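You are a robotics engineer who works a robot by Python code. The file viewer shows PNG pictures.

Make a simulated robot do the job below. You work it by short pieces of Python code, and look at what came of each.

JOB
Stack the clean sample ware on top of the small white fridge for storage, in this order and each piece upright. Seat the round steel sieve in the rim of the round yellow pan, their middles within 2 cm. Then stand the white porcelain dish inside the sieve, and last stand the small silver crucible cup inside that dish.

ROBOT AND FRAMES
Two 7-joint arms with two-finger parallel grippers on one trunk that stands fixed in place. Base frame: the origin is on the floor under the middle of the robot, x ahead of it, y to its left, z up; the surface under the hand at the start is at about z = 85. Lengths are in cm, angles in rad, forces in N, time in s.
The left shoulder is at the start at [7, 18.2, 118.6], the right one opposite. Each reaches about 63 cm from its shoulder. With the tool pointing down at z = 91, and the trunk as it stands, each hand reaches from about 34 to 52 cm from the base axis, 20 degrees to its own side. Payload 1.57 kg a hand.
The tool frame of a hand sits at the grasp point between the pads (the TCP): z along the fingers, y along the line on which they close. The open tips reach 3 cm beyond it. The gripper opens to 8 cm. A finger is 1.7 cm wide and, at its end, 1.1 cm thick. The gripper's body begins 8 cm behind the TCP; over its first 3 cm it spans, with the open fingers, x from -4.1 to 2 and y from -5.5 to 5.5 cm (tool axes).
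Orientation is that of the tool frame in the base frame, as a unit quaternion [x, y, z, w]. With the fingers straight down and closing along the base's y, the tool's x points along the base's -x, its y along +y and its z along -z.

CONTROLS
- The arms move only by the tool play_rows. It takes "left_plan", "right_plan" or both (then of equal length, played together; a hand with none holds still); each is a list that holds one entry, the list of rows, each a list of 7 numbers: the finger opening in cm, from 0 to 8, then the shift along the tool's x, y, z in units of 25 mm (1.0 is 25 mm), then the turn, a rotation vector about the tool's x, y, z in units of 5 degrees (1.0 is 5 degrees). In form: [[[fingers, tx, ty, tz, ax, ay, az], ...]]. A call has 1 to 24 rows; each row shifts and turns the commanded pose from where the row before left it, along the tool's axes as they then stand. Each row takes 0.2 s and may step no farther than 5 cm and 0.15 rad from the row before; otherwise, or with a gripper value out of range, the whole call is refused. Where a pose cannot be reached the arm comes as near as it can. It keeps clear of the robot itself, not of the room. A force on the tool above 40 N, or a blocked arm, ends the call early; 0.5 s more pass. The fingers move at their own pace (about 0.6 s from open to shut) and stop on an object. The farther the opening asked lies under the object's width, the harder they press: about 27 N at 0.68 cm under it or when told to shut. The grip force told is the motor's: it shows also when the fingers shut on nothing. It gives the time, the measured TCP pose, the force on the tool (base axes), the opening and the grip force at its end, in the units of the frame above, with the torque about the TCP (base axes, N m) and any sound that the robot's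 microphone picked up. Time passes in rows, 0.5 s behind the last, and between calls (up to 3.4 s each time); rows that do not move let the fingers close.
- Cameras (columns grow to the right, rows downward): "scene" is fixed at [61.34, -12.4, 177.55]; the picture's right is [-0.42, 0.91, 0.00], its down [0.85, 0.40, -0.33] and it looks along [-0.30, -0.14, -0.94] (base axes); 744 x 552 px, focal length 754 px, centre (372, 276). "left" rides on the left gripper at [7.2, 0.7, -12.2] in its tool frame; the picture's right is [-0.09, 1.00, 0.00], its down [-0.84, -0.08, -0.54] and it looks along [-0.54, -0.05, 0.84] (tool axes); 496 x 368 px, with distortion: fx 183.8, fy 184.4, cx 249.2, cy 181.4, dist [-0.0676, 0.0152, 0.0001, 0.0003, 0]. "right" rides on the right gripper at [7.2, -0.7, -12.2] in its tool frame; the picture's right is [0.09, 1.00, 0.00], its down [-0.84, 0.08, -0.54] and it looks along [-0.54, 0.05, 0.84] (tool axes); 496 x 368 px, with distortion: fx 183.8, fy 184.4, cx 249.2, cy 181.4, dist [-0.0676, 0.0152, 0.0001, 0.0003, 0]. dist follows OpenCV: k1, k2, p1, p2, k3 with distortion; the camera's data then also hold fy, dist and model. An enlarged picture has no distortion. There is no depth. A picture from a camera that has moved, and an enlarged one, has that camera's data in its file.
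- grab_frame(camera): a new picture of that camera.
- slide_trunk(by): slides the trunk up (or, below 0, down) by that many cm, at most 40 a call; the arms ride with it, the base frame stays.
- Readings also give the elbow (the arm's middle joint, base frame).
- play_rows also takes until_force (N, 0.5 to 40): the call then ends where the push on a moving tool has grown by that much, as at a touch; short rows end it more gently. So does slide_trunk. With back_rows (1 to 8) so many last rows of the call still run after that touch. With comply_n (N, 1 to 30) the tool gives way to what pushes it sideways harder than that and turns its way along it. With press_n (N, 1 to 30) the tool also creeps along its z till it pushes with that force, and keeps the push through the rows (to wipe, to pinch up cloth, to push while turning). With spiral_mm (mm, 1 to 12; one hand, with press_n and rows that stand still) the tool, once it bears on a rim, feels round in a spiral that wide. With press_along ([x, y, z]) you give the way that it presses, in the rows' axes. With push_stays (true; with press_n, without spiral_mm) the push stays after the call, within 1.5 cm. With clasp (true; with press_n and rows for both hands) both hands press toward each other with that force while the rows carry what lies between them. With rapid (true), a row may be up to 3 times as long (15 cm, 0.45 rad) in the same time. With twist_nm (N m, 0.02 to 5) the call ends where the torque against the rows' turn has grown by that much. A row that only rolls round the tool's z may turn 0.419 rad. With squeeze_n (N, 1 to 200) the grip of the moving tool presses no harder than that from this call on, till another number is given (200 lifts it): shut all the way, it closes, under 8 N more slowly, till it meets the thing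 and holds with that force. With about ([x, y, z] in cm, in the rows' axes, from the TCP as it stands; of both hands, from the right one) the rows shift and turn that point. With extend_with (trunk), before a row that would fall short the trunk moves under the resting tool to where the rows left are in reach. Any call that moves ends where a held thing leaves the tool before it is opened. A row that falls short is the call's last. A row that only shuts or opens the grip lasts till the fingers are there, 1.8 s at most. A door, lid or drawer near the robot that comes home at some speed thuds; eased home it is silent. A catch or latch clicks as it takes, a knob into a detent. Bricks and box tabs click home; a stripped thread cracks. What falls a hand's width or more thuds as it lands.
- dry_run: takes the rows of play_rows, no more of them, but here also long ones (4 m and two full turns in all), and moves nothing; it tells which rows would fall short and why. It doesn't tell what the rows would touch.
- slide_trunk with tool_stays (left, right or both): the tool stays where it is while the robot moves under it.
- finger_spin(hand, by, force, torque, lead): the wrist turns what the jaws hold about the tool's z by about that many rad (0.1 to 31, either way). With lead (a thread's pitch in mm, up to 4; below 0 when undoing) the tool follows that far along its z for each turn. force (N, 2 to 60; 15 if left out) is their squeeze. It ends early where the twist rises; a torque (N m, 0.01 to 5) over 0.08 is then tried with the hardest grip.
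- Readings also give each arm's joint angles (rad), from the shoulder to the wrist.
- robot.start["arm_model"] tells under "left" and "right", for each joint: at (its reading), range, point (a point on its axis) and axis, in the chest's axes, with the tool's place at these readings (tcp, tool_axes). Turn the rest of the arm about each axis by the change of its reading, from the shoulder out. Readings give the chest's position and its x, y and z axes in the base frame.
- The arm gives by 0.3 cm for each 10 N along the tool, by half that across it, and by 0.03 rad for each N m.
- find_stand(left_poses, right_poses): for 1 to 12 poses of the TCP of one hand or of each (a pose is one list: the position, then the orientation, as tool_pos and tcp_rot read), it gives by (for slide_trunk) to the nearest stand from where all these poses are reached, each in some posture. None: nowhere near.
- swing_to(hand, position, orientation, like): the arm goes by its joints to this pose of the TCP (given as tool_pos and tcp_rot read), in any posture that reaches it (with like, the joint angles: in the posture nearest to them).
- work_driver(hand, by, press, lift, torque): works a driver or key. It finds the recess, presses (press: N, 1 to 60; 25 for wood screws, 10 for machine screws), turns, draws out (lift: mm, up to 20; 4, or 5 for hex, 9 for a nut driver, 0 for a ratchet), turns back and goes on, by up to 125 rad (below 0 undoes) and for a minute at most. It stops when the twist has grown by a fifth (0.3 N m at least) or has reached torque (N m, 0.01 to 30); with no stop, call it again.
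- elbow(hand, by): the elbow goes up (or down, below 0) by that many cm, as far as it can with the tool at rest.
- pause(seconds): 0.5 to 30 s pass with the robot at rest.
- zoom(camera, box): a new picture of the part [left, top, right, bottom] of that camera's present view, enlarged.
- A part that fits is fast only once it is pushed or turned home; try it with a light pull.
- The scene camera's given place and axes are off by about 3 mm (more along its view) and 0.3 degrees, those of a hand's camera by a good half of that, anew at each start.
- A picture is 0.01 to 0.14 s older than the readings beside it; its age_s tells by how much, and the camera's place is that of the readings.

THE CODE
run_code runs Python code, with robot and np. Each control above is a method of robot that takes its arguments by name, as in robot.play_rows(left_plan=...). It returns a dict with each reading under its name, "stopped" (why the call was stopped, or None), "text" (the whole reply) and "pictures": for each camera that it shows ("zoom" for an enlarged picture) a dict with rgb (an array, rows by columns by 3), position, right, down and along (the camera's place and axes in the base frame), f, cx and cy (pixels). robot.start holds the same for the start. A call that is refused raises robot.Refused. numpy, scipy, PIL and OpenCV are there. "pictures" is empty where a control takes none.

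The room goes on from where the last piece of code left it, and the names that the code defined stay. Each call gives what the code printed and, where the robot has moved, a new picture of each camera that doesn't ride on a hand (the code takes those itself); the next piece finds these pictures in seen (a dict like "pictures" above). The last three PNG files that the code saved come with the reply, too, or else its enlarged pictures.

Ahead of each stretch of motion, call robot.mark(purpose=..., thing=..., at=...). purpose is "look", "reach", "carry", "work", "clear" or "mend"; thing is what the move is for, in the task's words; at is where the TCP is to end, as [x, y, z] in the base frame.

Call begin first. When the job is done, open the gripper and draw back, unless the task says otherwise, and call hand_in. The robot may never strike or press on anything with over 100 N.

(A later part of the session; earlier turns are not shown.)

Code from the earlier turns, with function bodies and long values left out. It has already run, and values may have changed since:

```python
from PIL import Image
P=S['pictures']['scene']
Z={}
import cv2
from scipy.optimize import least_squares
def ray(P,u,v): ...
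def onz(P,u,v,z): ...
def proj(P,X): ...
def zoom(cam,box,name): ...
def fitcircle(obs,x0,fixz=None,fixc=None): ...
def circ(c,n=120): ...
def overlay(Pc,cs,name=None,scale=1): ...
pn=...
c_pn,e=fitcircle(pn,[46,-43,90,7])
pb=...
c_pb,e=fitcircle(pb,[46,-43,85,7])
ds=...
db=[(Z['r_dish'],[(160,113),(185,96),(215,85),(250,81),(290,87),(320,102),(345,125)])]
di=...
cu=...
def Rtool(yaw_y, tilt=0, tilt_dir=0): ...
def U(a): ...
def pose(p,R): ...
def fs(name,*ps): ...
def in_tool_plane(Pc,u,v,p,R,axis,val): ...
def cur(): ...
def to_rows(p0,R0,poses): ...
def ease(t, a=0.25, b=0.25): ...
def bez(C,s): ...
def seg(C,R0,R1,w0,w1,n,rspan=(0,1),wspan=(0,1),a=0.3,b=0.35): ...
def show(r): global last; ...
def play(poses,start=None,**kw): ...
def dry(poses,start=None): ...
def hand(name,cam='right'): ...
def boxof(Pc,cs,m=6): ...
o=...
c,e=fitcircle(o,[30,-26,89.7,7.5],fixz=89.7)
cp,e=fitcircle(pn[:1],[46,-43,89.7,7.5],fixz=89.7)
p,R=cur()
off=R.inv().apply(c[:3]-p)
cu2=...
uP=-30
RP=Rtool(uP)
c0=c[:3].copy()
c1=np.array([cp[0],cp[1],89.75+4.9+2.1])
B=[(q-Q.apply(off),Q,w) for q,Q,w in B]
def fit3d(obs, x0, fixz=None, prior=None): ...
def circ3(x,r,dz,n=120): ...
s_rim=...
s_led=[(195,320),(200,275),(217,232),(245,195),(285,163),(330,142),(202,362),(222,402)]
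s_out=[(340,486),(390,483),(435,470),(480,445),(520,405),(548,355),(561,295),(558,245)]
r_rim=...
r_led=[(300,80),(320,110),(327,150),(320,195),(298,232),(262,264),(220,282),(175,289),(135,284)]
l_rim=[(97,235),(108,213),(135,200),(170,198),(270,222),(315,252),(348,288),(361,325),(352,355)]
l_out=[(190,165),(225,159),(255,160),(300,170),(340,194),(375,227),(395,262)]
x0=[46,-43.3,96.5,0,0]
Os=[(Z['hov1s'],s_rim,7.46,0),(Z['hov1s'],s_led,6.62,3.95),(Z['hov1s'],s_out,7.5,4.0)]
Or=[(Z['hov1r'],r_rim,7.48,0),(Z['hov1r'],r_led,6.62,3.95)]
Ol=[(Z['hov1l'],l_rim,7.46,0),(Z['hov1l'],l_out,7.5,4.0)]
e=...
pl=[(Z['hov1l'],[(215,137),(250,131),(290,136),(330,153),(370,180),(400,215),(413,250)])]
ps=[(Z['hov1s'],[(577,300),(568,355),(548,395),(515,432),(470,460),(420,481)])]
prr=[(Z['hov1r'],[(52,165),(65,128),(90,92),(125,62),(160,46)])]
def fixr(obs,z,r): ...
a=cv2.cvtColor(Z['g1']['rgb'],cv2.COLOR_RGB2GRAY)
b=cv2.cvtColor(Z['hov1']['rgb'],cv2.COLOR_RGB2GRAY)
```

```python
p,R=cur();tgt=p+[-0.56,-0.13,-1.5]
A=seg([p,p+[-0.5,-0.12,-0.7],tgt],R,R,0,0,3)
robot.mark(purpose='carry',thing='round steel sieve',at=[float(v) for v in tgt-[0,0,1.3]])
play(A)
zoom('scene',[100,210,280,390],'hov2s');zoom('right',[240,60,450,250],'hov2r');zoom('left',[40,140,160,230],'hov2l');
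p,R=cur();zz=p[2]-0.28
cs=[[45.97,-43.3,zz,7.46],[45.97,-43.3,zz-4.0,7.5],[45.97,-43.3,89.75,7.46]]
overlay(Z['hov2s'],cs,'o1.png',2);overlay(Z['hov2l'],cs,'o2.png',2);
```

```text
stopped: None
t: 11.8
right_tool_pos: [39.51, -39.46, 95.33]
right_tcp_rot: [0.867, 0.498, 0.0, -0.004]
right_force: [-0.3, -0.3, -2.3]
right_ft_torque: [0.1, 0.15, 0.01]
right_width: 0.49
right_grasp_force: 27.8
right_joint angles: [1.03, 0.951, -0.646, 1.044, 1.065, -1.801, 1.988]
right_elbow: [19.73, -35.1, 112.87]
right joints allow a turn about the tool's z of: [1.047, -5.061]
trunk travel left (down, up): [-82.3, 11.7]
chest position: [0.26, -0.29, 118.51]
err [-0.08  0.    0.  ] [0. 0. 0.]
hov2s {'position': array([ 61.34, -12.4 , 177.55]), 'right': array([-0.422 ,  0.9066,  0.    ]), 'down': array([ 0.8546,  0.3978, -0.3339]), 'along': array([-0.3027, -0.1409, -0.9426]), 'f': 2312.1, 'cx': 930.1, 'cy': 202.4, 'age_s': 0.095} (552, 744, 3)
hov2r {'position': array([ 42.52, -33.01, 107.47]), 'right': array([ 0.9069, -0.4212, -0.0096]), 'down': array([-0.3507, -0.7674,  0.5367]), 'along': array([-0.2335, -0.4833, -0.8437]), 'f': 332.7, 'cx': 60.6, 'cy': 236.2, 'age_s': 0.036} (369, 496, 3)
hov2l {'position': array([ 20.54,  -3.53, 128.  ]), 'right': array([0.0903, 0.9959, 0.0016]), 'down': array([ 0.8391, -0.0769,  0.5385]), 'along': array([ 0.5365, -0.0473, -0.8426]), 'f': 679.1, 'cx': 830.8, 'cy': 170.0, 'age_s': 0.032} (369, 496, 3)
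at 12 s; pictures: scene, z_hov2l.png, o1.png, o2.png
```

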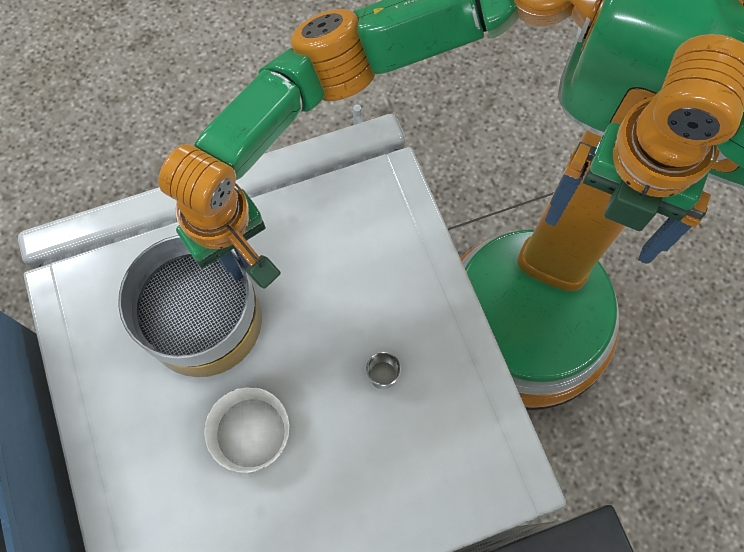

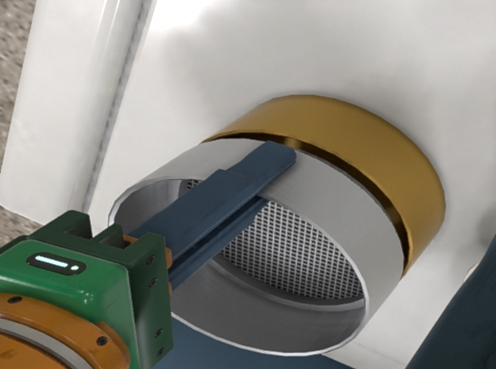

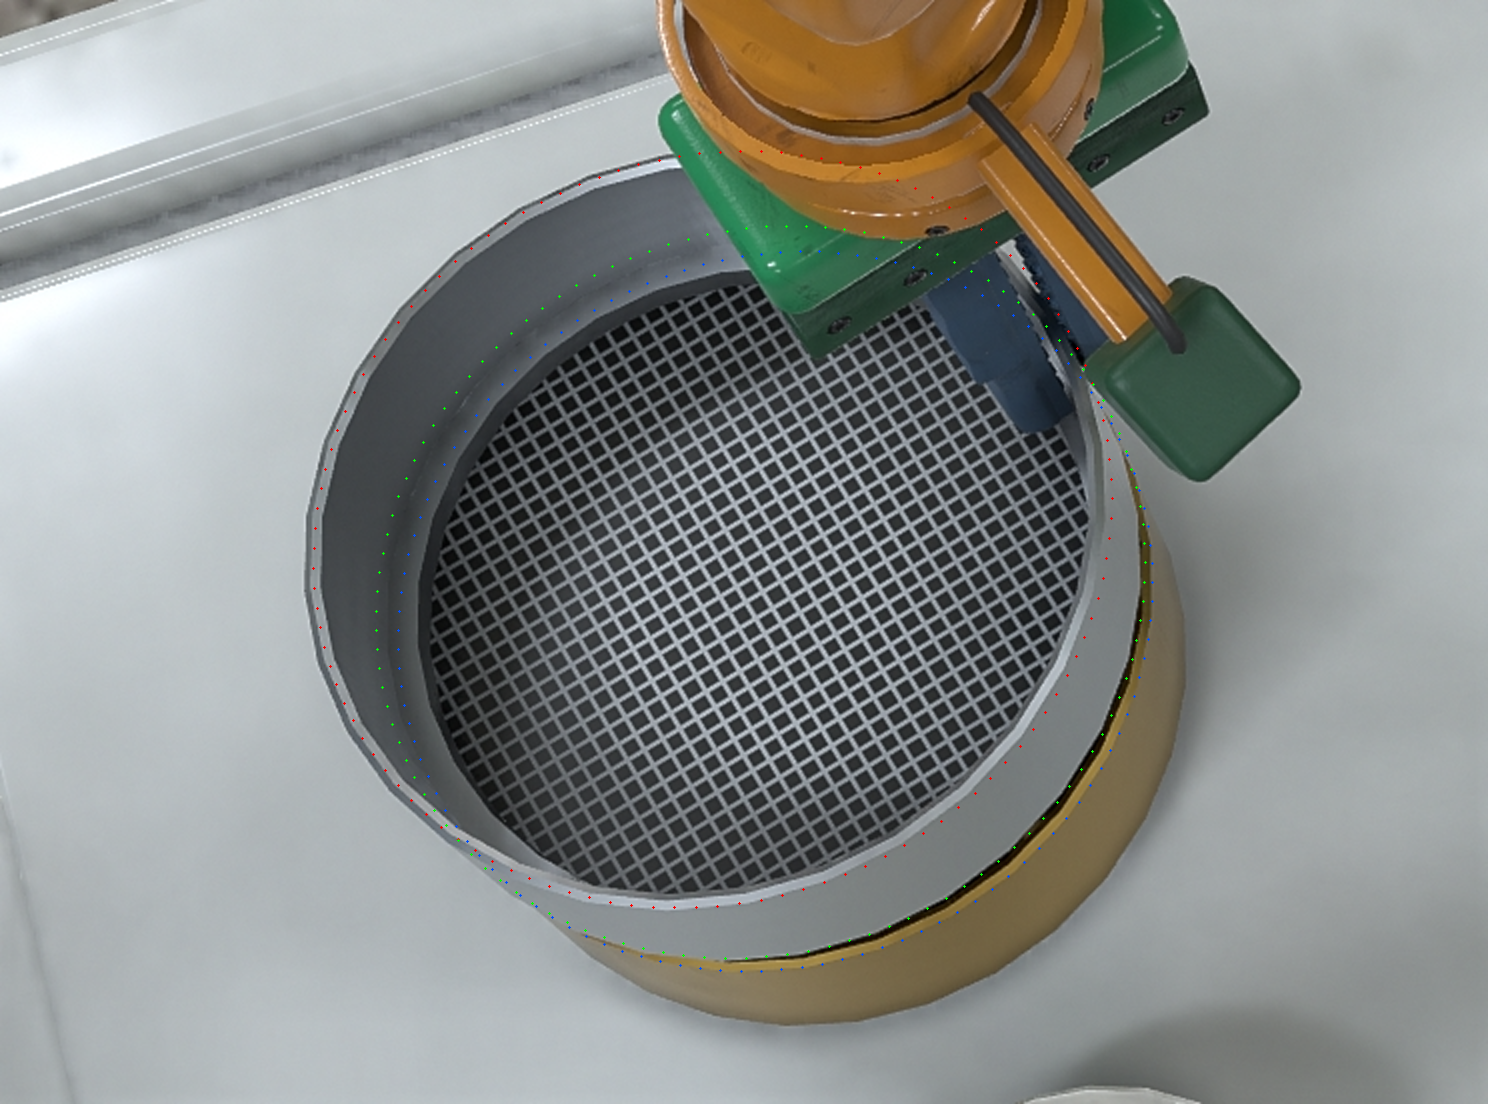

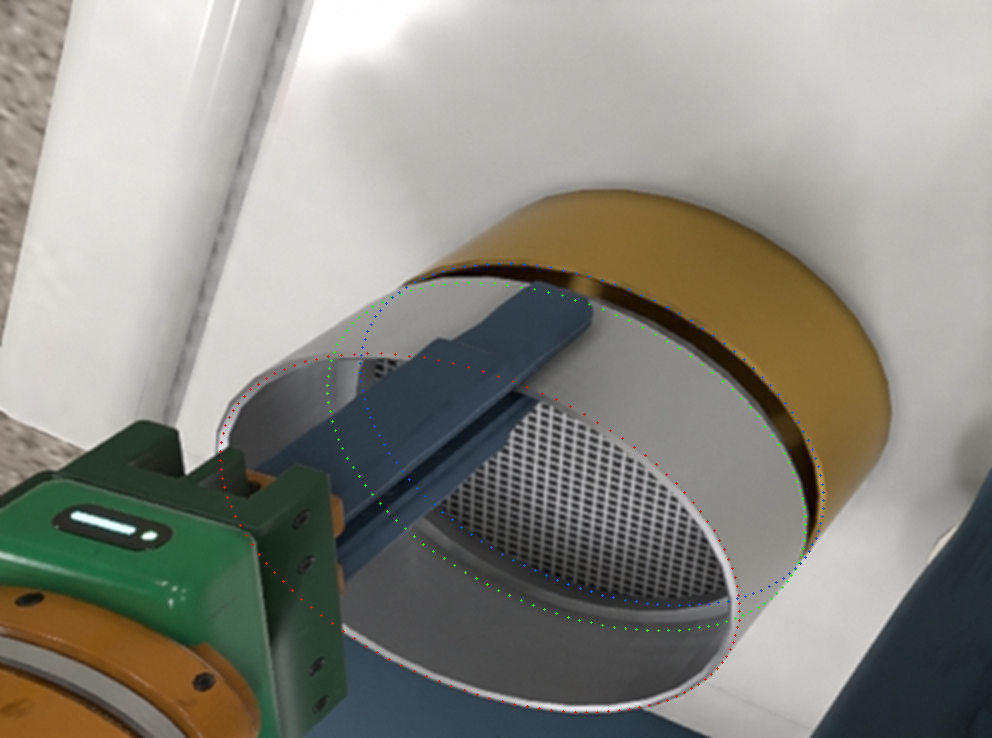

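```python
p,R=cur();tgt=p+[0,0.04,-1.8]
A=[(p+(tgt-p)*s,R,0) for s in np.linspace(0,1,8)[1:]]
play(A,until_force=3.0)
print('descended',p[2]-cur()[0][2])
zoom('scene',[100,210,280,390],'seat_s');zoom('left',[40,140,160,230],'seat_l');zoom('right',[240,60,450,250],'seat_r');
```

```text
stopped: stopped in row 4 (right hand): the force on the tool changed by as much as was asked; the commanded pose now lies on the row's line, as far along as the tool got
t: 13.1
right_tool_pos: [39.38, -39.38, 94.71]
right_tcp_rot: [0.867, 0.499, 0.001, -0.001]
right_force: [0.6, -0.4, -2.5]
right_ft_torque: [0.06, 0.13, -0.02]
right_width: 0.49
right_grasp_force: 27.1
right_joint angles: [0.998, 0.963, -0.635, 1.077, 1.073, -1.785, 2.005]
right_elbow: [19.25, -35.46, 112.71]
right joints allow a turn about the tool's z of: [1.047, -5.061]
trunk travel left (down, up): [-82.3, 11.7]
chest position: [0.28, -0.31, 118.51]
stopped in row 4 (right hand): the force on the tool changed by as much as was asked; the commanded pose now lies on the row's line, as far along as the tool got
err [-0.13  0.04  1.18] [-0.24 -0.27  0.1 ]
descended 0.6200000000000045
seat_s {'position': array([ 61.34, -12.4 , 177.55]), 'right': array([-0.422 ,  0.9066,  0.    ]), 'down': array([ 0.8546,  0.3978, -0.3339]), 'along': array([-0.3027, -0.1409, -0.9426]), 'f': 2312.1, 'cx': 930.1, 'cy': 202.4, 'age_s': 0.113} (552, 744, 3)
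seat_l {'position': array([ 20.56,  -3.54, 127.99]), 'right': array([0.0903, 0.9959, 0.0017]), 'down': array([ 0.8391, -0.0769,  0.5385]), 'along': array([ 0.5365, -0.0472, -0.8426]), 'f': 679.1, 'cx': 830.8, 'cy': 170.0, 'age_s': 0.05} (369, 496, 3)
seat_r {'position': array([ 42.4 , -32.9 , 106.96]), 'right': array([ 9.065e-01, -4.222e-01,  5.000e-04]), 'down': array([-0.3559, -0.7636,  0.5389]), 'along': array([-0.2272, -0.4886, -0.8424]), 'f': 332.7, 'cx': 60.6, 'cy': 236.2, 'age_s': 0.021} (369, 496, 3)
at 13 s; pictures: scene, z_seat_s.png, z_seat_l.png, z_seat_r.png
```

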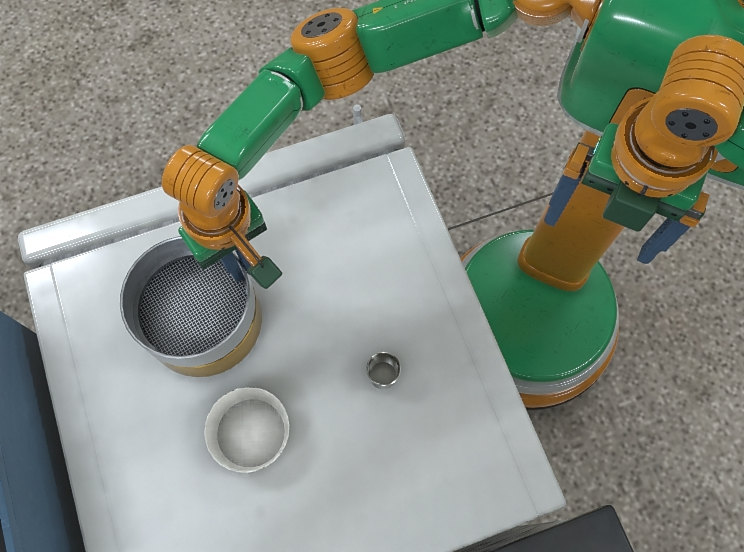

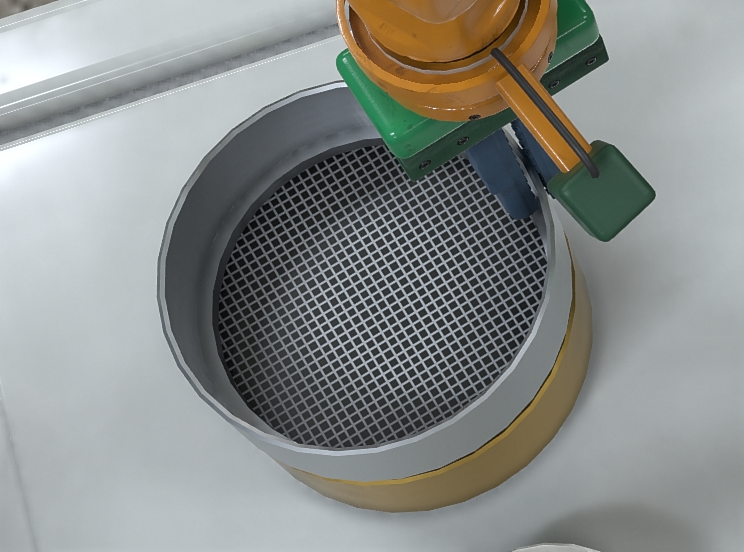

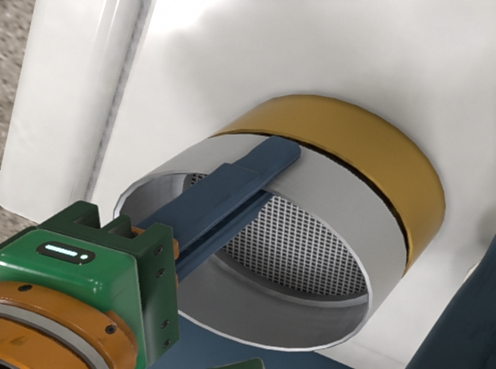

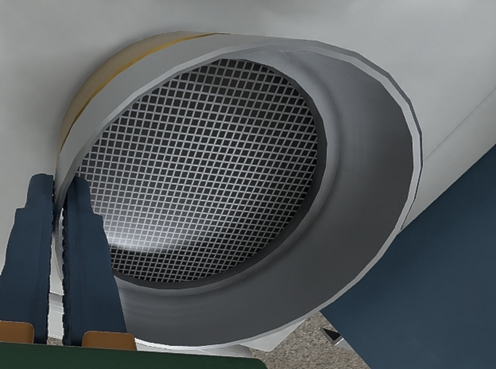

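```python
zoom('scene',[130,235,270,380],'s3');zoom('left',[62,155,158,228],'l3');zoom('right',[240,60,370,170],'r3')
for n in ['s3','l3','r3']:
    Image.fromarray(cv2.resize(Z[n]['rgb'],None,fx=2,fy=2,interpolation=cv2.INTER_CUBIC)).save(f'big_{n}.png')
```

```text
s3 {'position': array([ 61.34, -12.4 , 177.55]), 'right': array([-0.422 ,  0.9066,  0.    ]), 'down': array([ 0.8546,  0.3978, -0.3339]), 'along': array([-0.3027, -0.1409, -0.9426]), 'f': 2870.2, 'cx': 1026.8, 'cy': 156.1, 'age_s': 0.113} (552, 744, 3)
l3 {'position': array([ 20.56,  -3.54, 127.99]), 'right': array([0.0903, 0.9959, 0.0017]), 'down': array([ 0.8391, -0.0769,  0.5385]), 'along': array([ 0.5365, -0.0472, -0.8426]), 'f': 854.2, 'cx': 926.8, 'cy': 134.5, 'age_s': 0.05} (369, 496, 3)
r3 {'position': array([ 42.4 , -32.9 , 106.96]), 'right': array([ 9.065e-01, -4.222e-01,  5.000e-04]), 'down': array([-0.3559, -0.7636,  0.5389]), 'along': array([-0.2272, -0.4886, -0.8424]), 'f': 584.2, 'cx': 60.9, 'cy': 405.0, 'age_s': 0.021} (369, 496, 3)
at 13 s; pictures: big_s3.png, big_l3.png, big_r3.png
```

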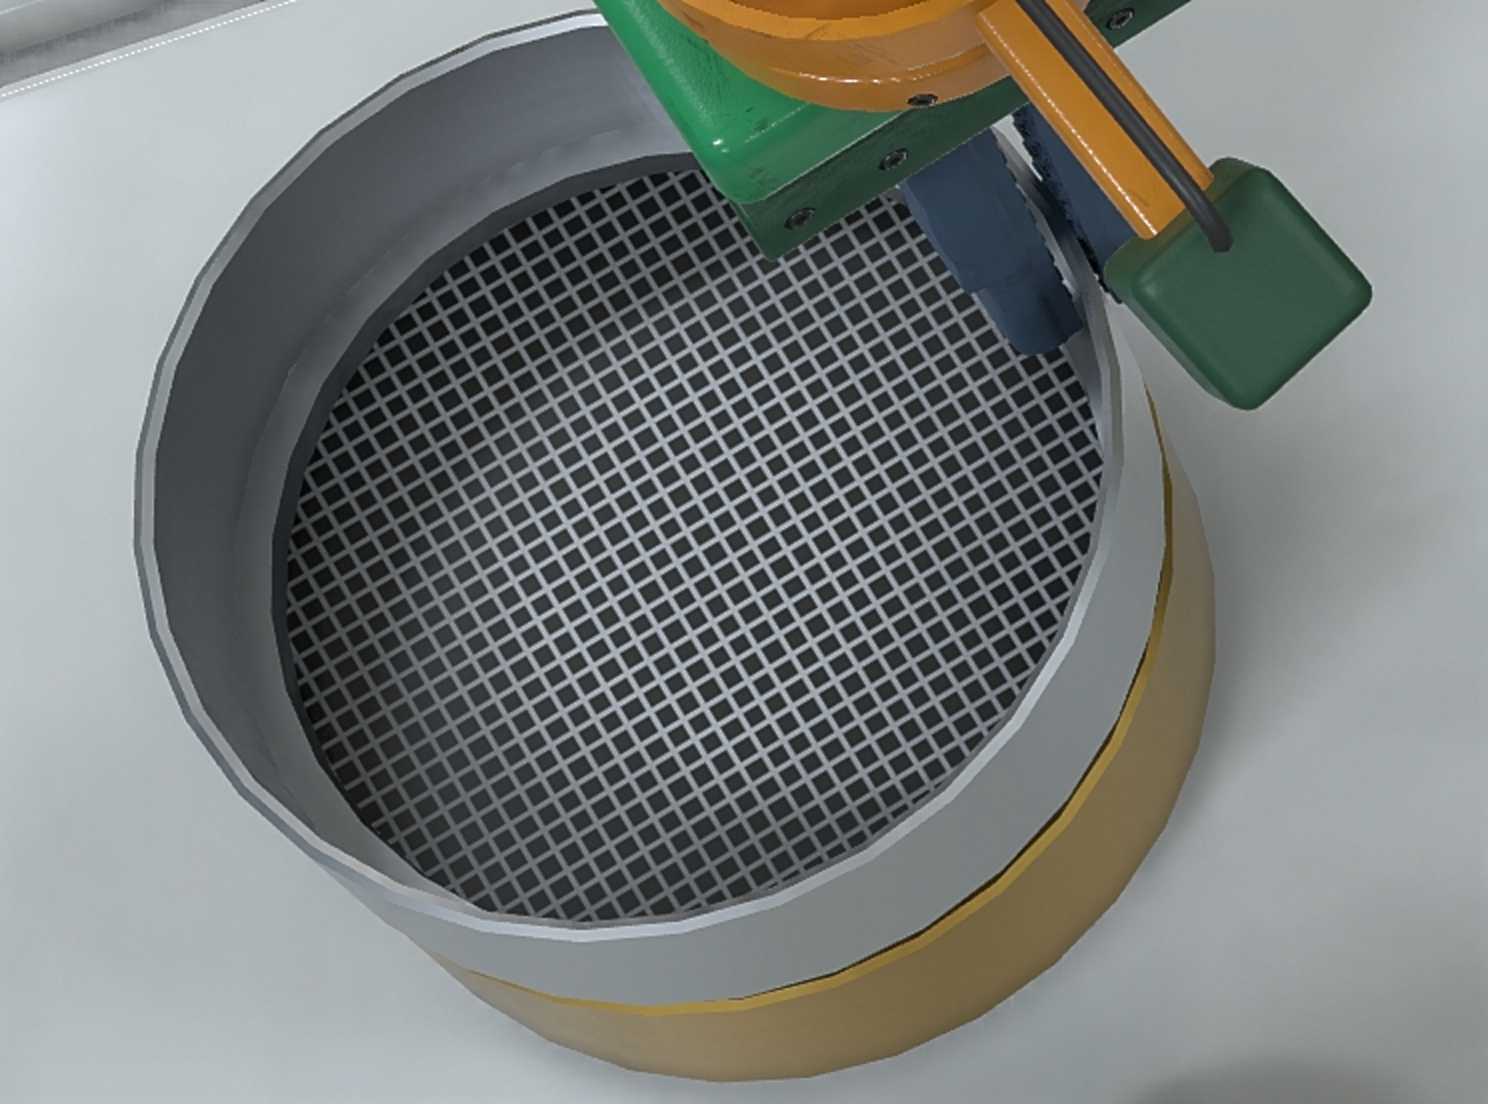

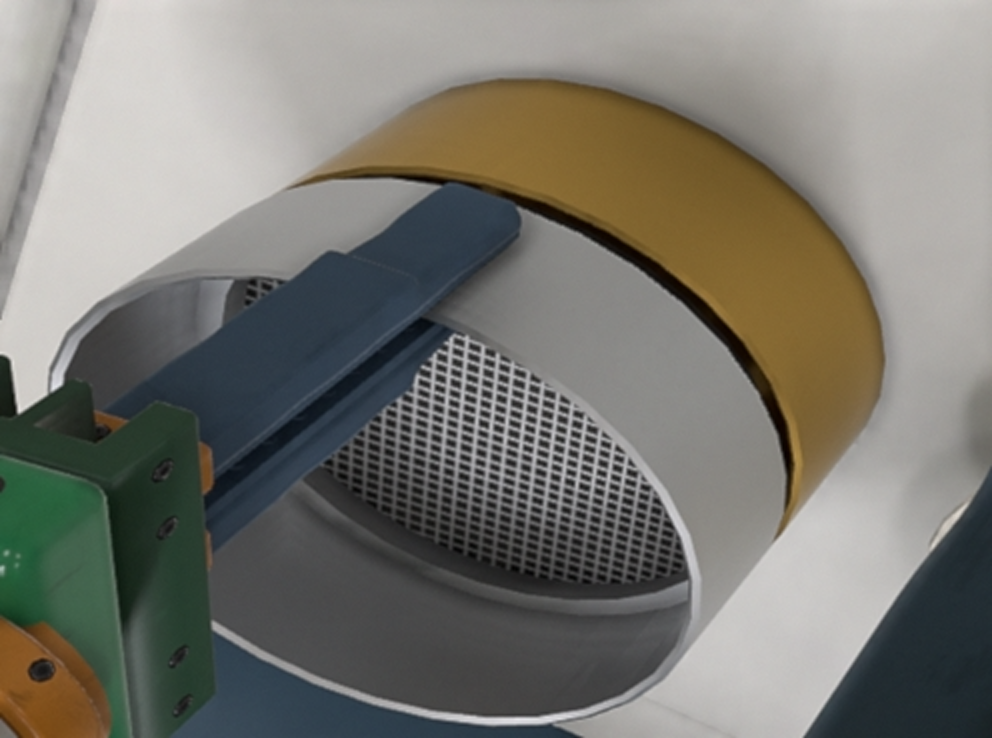

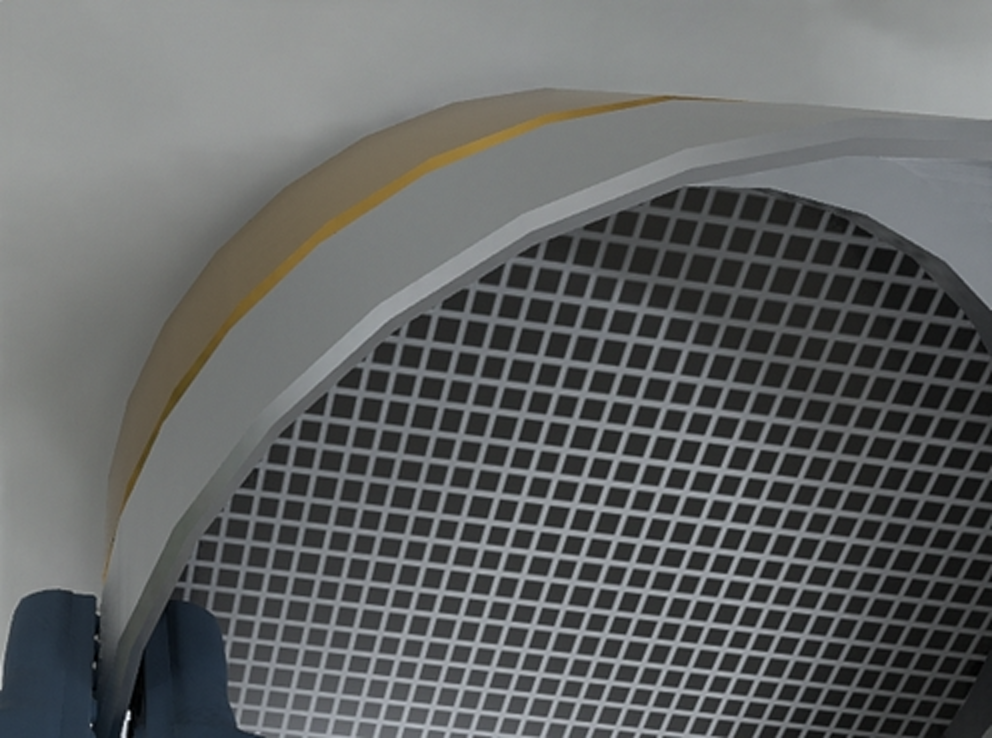

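```python
h2=lambda L:[((u+0.5)/2-0.5,(v+0.5)/2-0.5) for u,v in L]
D={'s3':(h2([(562,998),(650,1004),(740,997),(832,972),(915,935),(990,880),(1058,812),(1112,730),(1147,640),(1164,550),(1162,460)]),h2([(562,1005),(650,1016),(740,1010),(832,985),(920,948),(1000,895),(1068,822),(1122,740),(1158,650),(1173,555),(1170,470)])),
'l3':(h2([(340,179),(400,178),(540,215),(600,245),(660,283),(720,340),(765,400),(785,470)]),h2([(340,171),(400,166),(470,174),(540,194),(610,226),(675,270),(740,335),(785,400),(803,465)])),
'r3':(h2([(670,100),(550,124),(430,172),(320,245),(232,328),(163,425),(125,510)]),h2([(660,96),(540,118),(425,162),(315,234),(228,318),(160,415),(122,505)]))}
for dz in [0.4,0.6,0.8,1.0]:
    print(dz,[(n,(fixr([(Z[n],a)],89.7+dz,7.48)[0]-fixr([(Z[n],b)],89.7,7.48)[0]).round(2)) for n,(a,b) in D.items()])
print([fixr([(Z[n],b)],89.7,7.48) for n,(a,b) in D.items()])
rim=h2([(134,490),(138,590),(150,640),(185,722),(238,800),(315,862),(400,908),(490,934),(585,942),(680,932),(775,908),(865,862),(950,800),(1020,728),(1075,642),(1110,548),(1123,455),(1118,362),(160,355),(200,270),(252,200),(320,132),(400,77),(485,36),(575,12)])
bot=h2([(555,1040),(635,1070),(725,1082),(810,1077),(895,1056),(980,1018),(1052,965),(1118,898),(1168,824),(1202,742),(1216,660),(1214,580)])
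print('sieve rim',fitcircle([(Z['s3'],rim)],[46,-43,94,7.5],fixz=94.4),'pan bottom',fitcircle([(Z['s3'],bot)],[46,-43,94,7.5],fixz=84.8), fitcircle(pb[:1],[46,-43,94,7.5],fixz=84.8))
```

```text
0.4 [('s3', array([-0.04, -0.12])), ('l3', array([ 0.11, -0.28])), ('r3', array([ 0.  , -0.06]))]
0.6 [('s3', array([-0.01, -0.06])), ('l3', array([ 0.  , -0.11])), ('r3', array([-0.02, -0.04]))]
0.8 [('s3', array([ 0.02, -0.01])), ('l3', array([-0.11,  0.06])), ('r3', array([-0.03, -0.01]))]
1.0 [('s3', array([0.05, 0.04])), ('l3', array([-0.21,  0.24])), ('r3', array([-0.05,  0.02]))]
[(array([ 45.97, -43.35]), np.float64(0.019)), (array([ 45.87, -43.28]), np.float64(0.056)), (array([ 45.57, -43.01]), np.float64(0.008))]
sieve rim (array([ 45.95809196, -43.50815511,  94.4       ,   7.51299366]), np.float64(0.022878055719351226)) pan bottom (array([ 45.99968635, -43.24148999,  84.8       ,   7.422994  ]), np.float64(0.012313468427111491)) (array([ 45.9994924 , -43.36272049,  84.8       ,   7.48552267]), np.float64(0.011951285605782142))
at 13 s; pictures: none, as the robot has not moved
```

```python
p,R=cur()
A=[(p+np.array(d),R,0) for d in [(0,0.1,-0.05),(0,0.1,-0.25),(0,0.1,-0.45),(0,0.1,-0.65),(0,0.1,-0.85),(0,0.1,-1.05)]]
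play(A,until_force=4.0)
print('descended',p[2]-cur()[0][2])
zoom('scene',[120,230,270,380],'s4');zoom('left',[62,155,158,228],'l4');zoom('right',[240,60,450,250],'r4');
```

```text
stopped: None
t: 14.7
right_tool_pos: [39.55, -39.25, 94.08]
right_tcp_rot: [0.867, 0.498, -0.001, 0.002]
right_force: [0.9, -0.8, 0.9]
right_ft_torque: [-0.05, 0.12, 0.0]
right_width: 0.49
right_grasp_force: 26.7
right_joint angles: [0.972, 0.96, -0.637, 1.084, 1.066, -1.761, 2.012]
right_elbow: [19.51, -35.1, 112.48]
right joints allow a turn about the tool's z of: [1.047, -5.061]
trunk travel left (down, up): [-82.3, 11.7]
chest position: [0.23, -0.24, 118.52]
err [0.17 0.03 0.42] [-0.41  0.03 -0.1 ]
descended 0.6299999999999955
s4 {'position': array([ 61.34, -12.4 , 177.55]), 'right': array([-0.422 ,  0.9066,  0.    ]), 'down': array([ 0.8546,  0.3978, -0.3339]), 'along': array([-0.3027, -0.1409, -0.9426]), 'f': 2774.5, 'cx': 1023.4, 'cy': 169.3, 'age_s': 0.124} (552, 744, 3)
l4 {'position': array([ 20.52,  -3.48, 128.01]), 'right': array([0.0902, 0.9959, 0.0012]), 'down': array([ 0.839 , -0.0766,  0.5388]), 'along': array([ 0.5368, -0.0476, -0.8424]), 'f': 854.2, 'cx': 926.8, 'cy': 134.5, 'age_s': 0.028} (369, 496, 3)
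r4 {'position': array([ 42.39, -32.74, 106.17]), 'right': array([ 0.9072, -0.4207,  0.0019]), 'down': array([-0.3534, -0.7595,  0.5461]), 'along': array([-0.2282, -0.4961, -0.8377]), 'f': 332.7, 'cx': 60.6, 'cy': 236.2, 'age_s': 0.032} (369, 496, 3)
at 15 s; pictures: scene, z_s4.png, z_l4.png, z_r4.png
```

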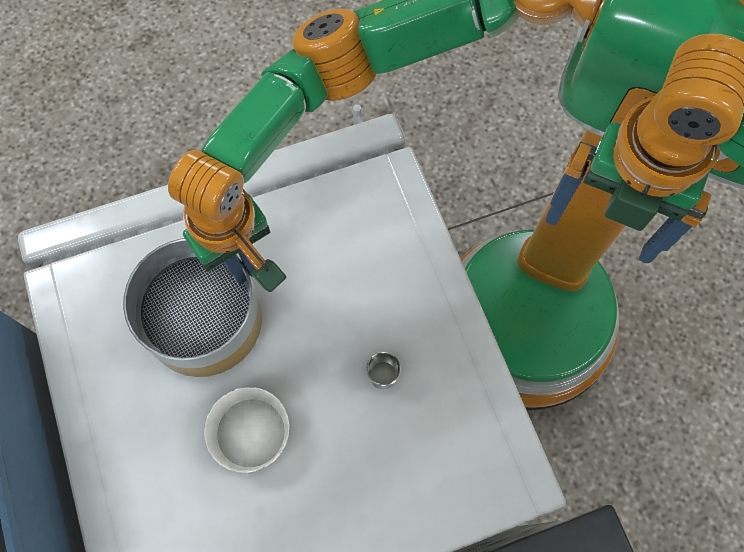

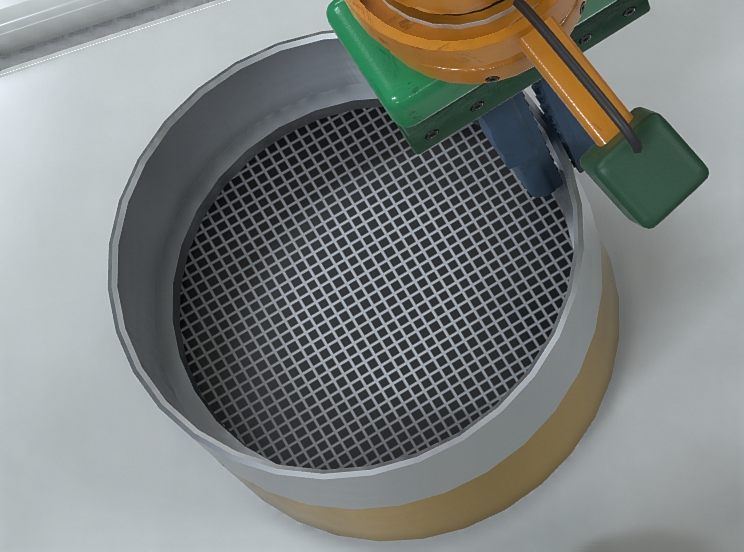

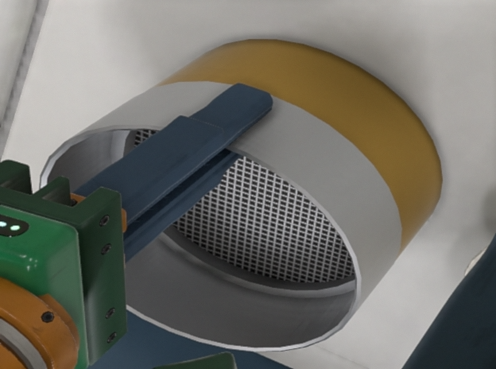

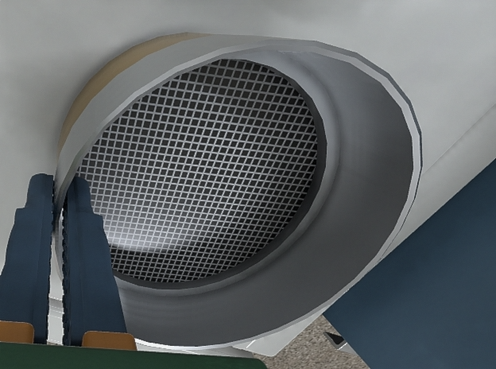

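```python
cbm,_=fitcircle(db,[56,-30,85,4],fixz=84.8)
print('dish rim over its foot',fitcircle(ds[1:],[56,-30,89,5],fixc=cbm[:2]),cbm)
for z in [88.0,88.3]: print(fitcircle(ds[:1],[56,-30,89,5],fixz=z))
print(fitcircle(di[:1],[56,-30,89,5],fixz=85.1))
DS=np.array([56.05,-30.95,88.2]);u2=-14.6;TR=7.0
def dish_grasp(c,u,t):
    R=Rtool(u,t,u);zt=R.apply([0,0,1]);return c-4.88*U(u)-0.95*zt,R,zt
p,R=cur()
for t in [14,15,16,17,18]:
    G2,R2,zt=dish_grasp(DS,u2,t)
    up=np.array([0,0,TR])
    print(t,G2.round(2));dry([(p+[0,0,4.5],R,3),(G2-4*zt+up,R2,3),(G2+up,R2,3)])
G2,R2,zt=dish_grasp(DS,u2,17)
u3=-30;D3=np.array([46,-43.3,92.6])+0.8*U(u3);G3,R3,zt3=dish_grasp(D3,u3,13)
dry([(p+[0,0,4.5],R,3),(G2-4*zt+up,R2,3),(G2+up,R2,3),(G2+up+[-0.3,0,5],R2,3),(G2+up+[-1.5,0.5,11],R2,3),(G3+up+[0,0,7],R3,3),(G3+up,R3,3)]);
```

```text
dish rim over its foot (array([ 55.61369008, -30.97616967,  88.23001973,   4.96661752]), np.float64(0.03532079195408993)) [ 55.61369008 -30.97616967  84.8          4.31226353]
(array([ 56.0943438 , -31.0543052 ,  88.        ,   4.98553168]), np.float64(0.01509758219086647))
(array([ 56.11191608, -30.99180997,  88.3       ,   4.96882885]), np.float64(0.015046980040435622))
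(array([ 56.12078725, -31.01536225,  85.1       ,   4.08334298]), np.float64(0.029565832880302036))
14 [ 51.11 -29.66  89.12]
every row is in reach
15 [ 51.09 -29.66  89.12]
every row is in reach
16 [ 51.07 -29.65  89.11]
every row is in reach
17 [ 51.06 -29.65  89.11]
every row is in reach
18 [ 51.04 -29.65  89.1 ]
every row is in reach
every row is in reach
at 15 s; pictures: scene
```

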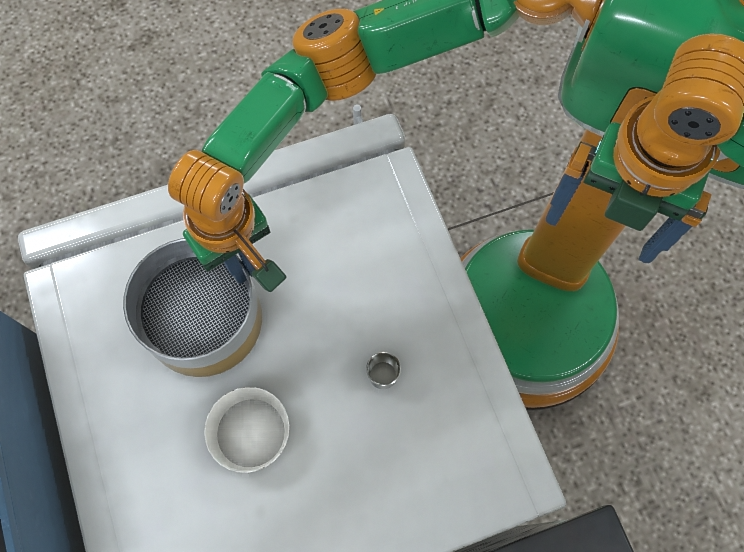

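```python
p,R=cur();top=p+[0,0,5.2]
A=[(p,R,2.0),(p+[0,0,0.1],R,3.0)]+seg([p+[0,0,0.1],top],R,R,3.0,3.0,4,a=0.5,b=0.25)
robot.mark(purpose='clear',thing='round steel sieve',at=[float(v) for v in top])
play(A)
P2=robot.grab_frame(camera='scene')['pictures']['scene']
d=np.abs(P2['rgb'].astype(int)-P['rgb'].astype(int)).mean(2);dd=d[385:480,200:295].mean();print('dish diff',dd)
if dd<8:
    G2,R2,zt=dish_grasp(DS,u2,15);pre=G2-3.8*zt+[0,0,TR]
    p,R=cur()
    A=seg([p,(p+pre)/2+[0,0,1.0],pre],R,R2,3,3,8)
    r=dry(A)
    if 'every row' in r['text']:
        robot.mark(purpose='reach',thing='white porcelain dish',at=[float(v) for v in G2])
        play(A)
        h=hand('d0');overlay(h,[[*DS,4.98],[DS[0],DS[1],85.1,4.08]],'h_d0.png',2)
        zoom('scene',[115,228,270,380],'s5')
```

```text
stopped: None
t: 16.5
right_tool_pos: [39.54, -39.41, 99.34]
right_tcp_rot: [0.867, 0.499, 0.0, -0.003]
right_force: [-0.6, 0.7, -0.1]
right_ft_torque: [0.01, 0.0, -0.02]
right_width: 2.98
right_grasp_force: 0.1
right_joint angles: [1.145, 0.949, -0.634, 1.047, 1.044, -1.923, 1.984]
right_elbow: [20.3, -35.44, 114.54]
right joints allow a turn about the tool's z of: [1.047, -5.061]
trunk travel left (down, up): [-82.3, 11.7]
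chest position: [0.18, -0.3, 118.54]
err [-0.01 -0.16  0.06] [0.55 0.19 0.1 ]
dish diff 3.272206832871653
every row is in reach
stopped: None
t: 18.7
right_tool_pos: [50.03, -29.31, 99.39]
right_tcp_rot: [0.785, 0.605, 0.077, 0.105]
right_force: [-0.6, -0.5, -0.7]
right_ft_torque: [-0.01, -0.03, -0.05]
right_width: 2.98
right_grasp_force: 0.2
right_joint angles: [1.229, 0.613, -0.73, 1.047, 0.853, -1.7, 1.995]
right_elbow: [25.15, -29.5, 113.8]
right joints allow a turn about the tool's z of: [1.745, -5.061]
trunk travel left (down, up): [-82.3, 11.7]
chest position: [0.31, -0.12, 118.64]
err [-0.11  0.1  -0.4 ] [-0.33  0.12 -0.2 ]
s5 {'position': array([ 61.34, -12.4 , 177.55]), 'right': array([-0.422 ,  0.9066,  0.    ]), 'down': array([ 0.8546,  0.3978, -0.3339]), 'along': array([-0.3027, -0.1409, -0.9426]), 'f': 2738.0, 'cx': 1023.9, 'cy': 174.3, 'age_s': 0.119} (552, 744, 3)
at 19 s; pictures: scene, h_d0.png, z_s5.png
```

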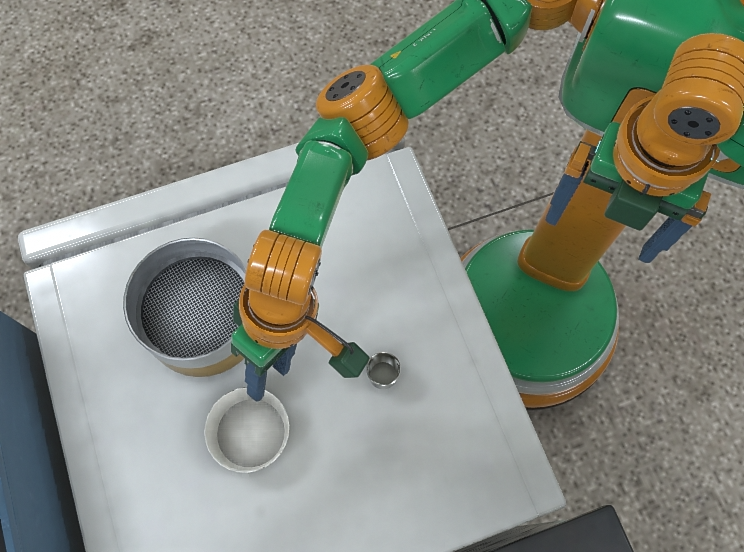

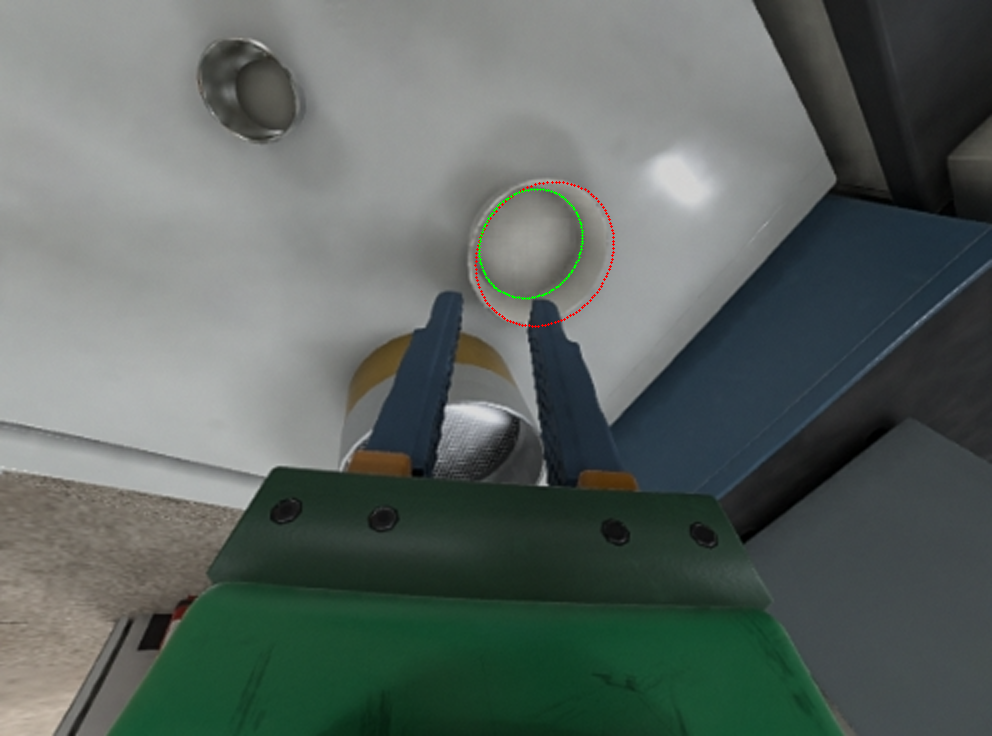

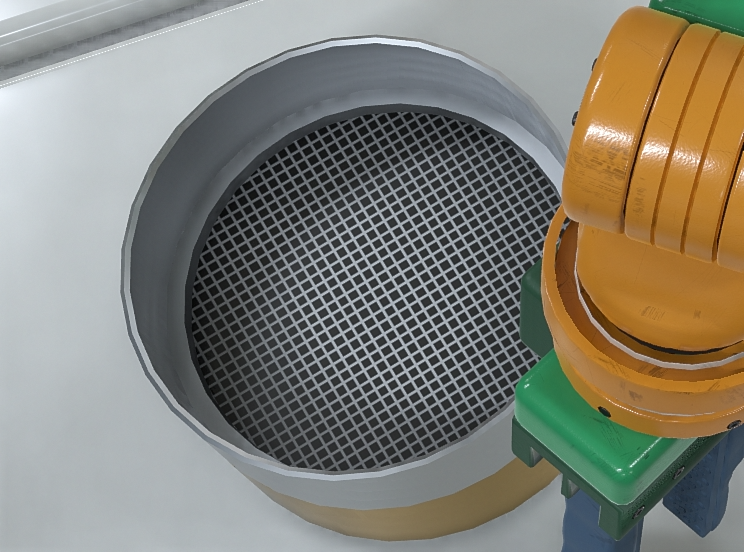

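```python
zoom('right',[85,12,165,80],'r_cup2')
r=robot.slide_trunk(by=-7.0);show(r)
h=hand('d1');overlay(h,[[*DS,4.98],[DS[0],DS[1],85.1,4.08]],'h_d1.png',2)
zoom('right',boxof(h,[[*DS,5.0]],16),'r_d1');Image.fromarray(cv2.resize(Z['r_d1']['rgb'],None,fx=2,fy=2,interpolation=cv2.INTER_CUBIC)).save('z_r_d1.png')
```

```text
r_cup2 {'position': array([ 48.05, -21.17, 111.02]), 'right': array([ 0.9542, -0.1538,  0.2565]), 'down': array([-0.2747, -0.7901,  0.5481]), 'along': array([ 0.1184, -0.5934, -0.7961]), 'f': 869.1, 'cx': 873.4, 'cy': 862.7, 'age_s': 0.026} (369, 496, 3)
stopped: None
t: 20.1
right_tool_pos: [50.04, -29.17, 92.6]
right_tcp_rot: [0.785, 0.605, 0.078, 0.104]
right_force: [-1.1, 0.1, 0.0]
right_ft_torque: [-0.01, -0.03, -0.01]
right_width: 2.98
right_grasp_force: 0.0
right_joint angles: [1.241, 0.621, -0.759, 1.045, 0.878, -1.689, 2.005]
right_elbow: [25.11, -29.93, 107.03]
trunk travel left (down, up): [-75.3, 18.7]
chest position: [0.44, -0.28, 111.61]
r_d1 {'position': array([ 48.21, -21.25, 103.99]), 'right': array([ 0.9539, -0.1555,  0.2566]), 'down': array([-0.2758, -0.7912,  0.5459]), 'along': array([ 0.1181, -0.5915, -0.7976]), 'f': 543.1, 'cx': 111.7, 'cy': 294.6, 'age_s': 0.044} (369, 496, 3)
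at 20 s; pictures: scene, z_r_cup2.png, h_d1.png, z_r_d1.png
```

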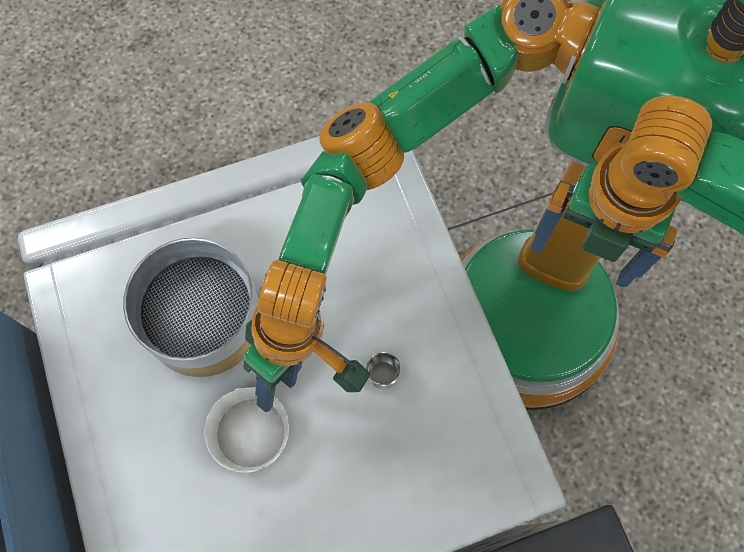

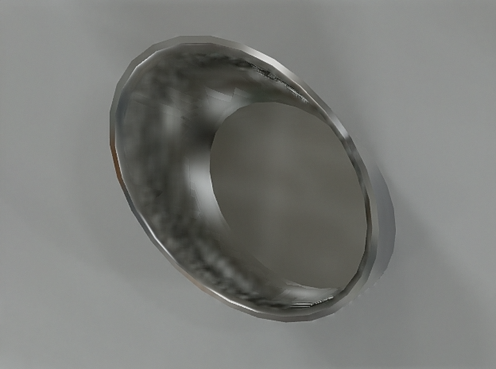

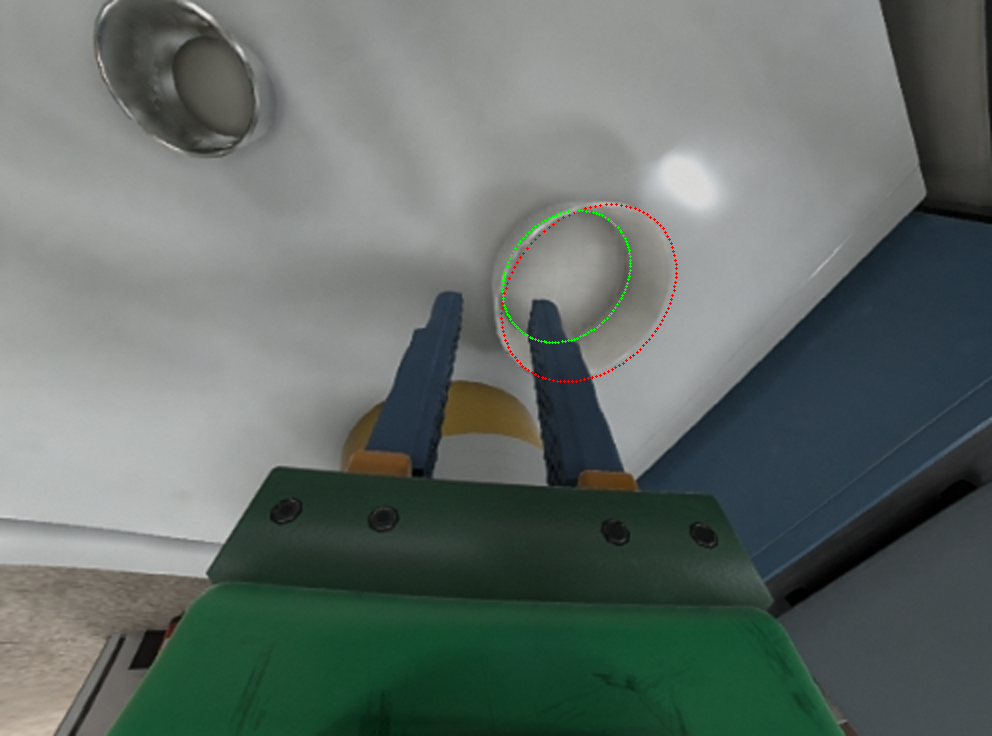

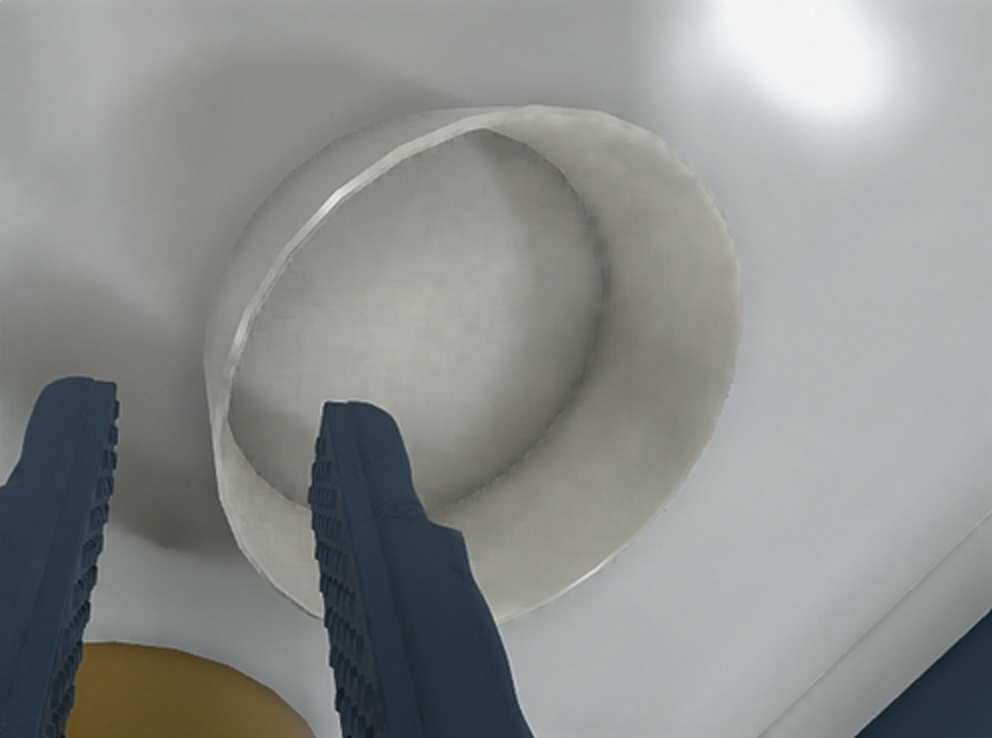

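```python
o=[(Z['r_d1'],h2([(535,104),(600,112),(655,135),(700,180),(730,235),(741,300),(733,380),(705,450),(660,515),(600,570),(540,607),(310,615),(270,585),(238,545),(217,490),(213,430),(227,360),(255,292),(290,240),(335,190),(400,146),(465,117)]))]
ob=[(Z['r_d1'],h2([(205,345),(222,285),(250,218),(300,167),(350,134),(410,112)]))]
oi=[(Z['r_d1'],h2([(520,143),(565,180),(595,230),(605,290),(592,360),(560,418),(510,470),(460,500),(280,493),(245,460)]))]
for z in [88.0,88.2,88.4]: print(fitcircle(o,[56,-31,88,5],fixz=z))
cb_=fitcircle(ob,[56,-31,88,5],fixz=84.8);print(cb_)
ci_=fitcircle(oi,[56,-31,88,5],fixz=85.1);print(ci_)
cu3=[(Z['r_cup2'],[(180,36),(215,37),(250,47),(285,66),(320,98),(350,135),(370,180),(379,230),(371,272),(350,303),(318,319),(280,321),(240,311),(200,288),(160,250),(128,200),(110,145),(113,100),(130,63),(152,44)])]
for z in [88.2,88.5,88.8]: print('cup',fitcircle(cu3,[43,-19,89,2],fixz=z))
print(fitcircle(cu2+cu3,[43,-19,89,2]),fitcircle(cu+cu2+cu3,[43,-19,89,2]))
print(fitcircle([(Z['r_cup2'],[(270,101),(240,108),(217,130),(209,165),(217,205),(240,243),(275,272),(310,286),(305,110)])],[43,-19,85,2],fixz=85.1))
p,R=cur()
print('tips',[in_tool_plane(Z['r_d1'],u,v,p,R,2,3.0).round(2) for u,v in h2([(117,382),(326,402)])])
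```

```text
(array([ 55.84827872, -30.89791483,  88.        ,   5.03416686]), np.float64(0.021816658903399042))
(array([ 55.75273687, -30.7772518 ,  88.2       ,   4.97120135]), np.float64(0.021543675454143454))
(array([ 55.65719514, -30.6565884 ,  88.4       ,   4.90823579]), np.float64(0.021270697773892542))
(array([ 55.8419137 , -30.80925491,  84.8       ,   4.34230095]), np.float64(0.02670098590699623))
(array([ 55.76476668, -30.77448829,  85.1       ,   4.05821654]), np.float64(0.028412110905275127))
cup (array([ 42.33280962, -19.07239496,  88.2       ,   2.10918421]), np.float64(0.00852421733360075))
cup (array([ 42.40796964, -19.09997088,  88.5       ,   2.08145595]), np.float64(0.008412154668784108))
cup (array([ 42.48312967, -19.12754679,  88.8       ,   2.0537277 ]), np.float64(0.008300092017503173))
(array([ 42.44007212, -19.18114432,  88.5333371 ,   2.0872296 ]), np.float64(0.07074545001486526)) (array([ 42.57185155, -19.2414988 ,  88.45623594,   2.10629213]), np.float64(0.1698734520097931))
(array([ 42.37156411, -19.0768451 ,  85.1       ,   1.59396376]), np.float64(0.007704296874036707))
tips [array([ 0.99, -1.72,  3.  ]), array([0.96, 1.37, 3.  ])]
at 20 s; pictures: none, as the robot has not moved
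```

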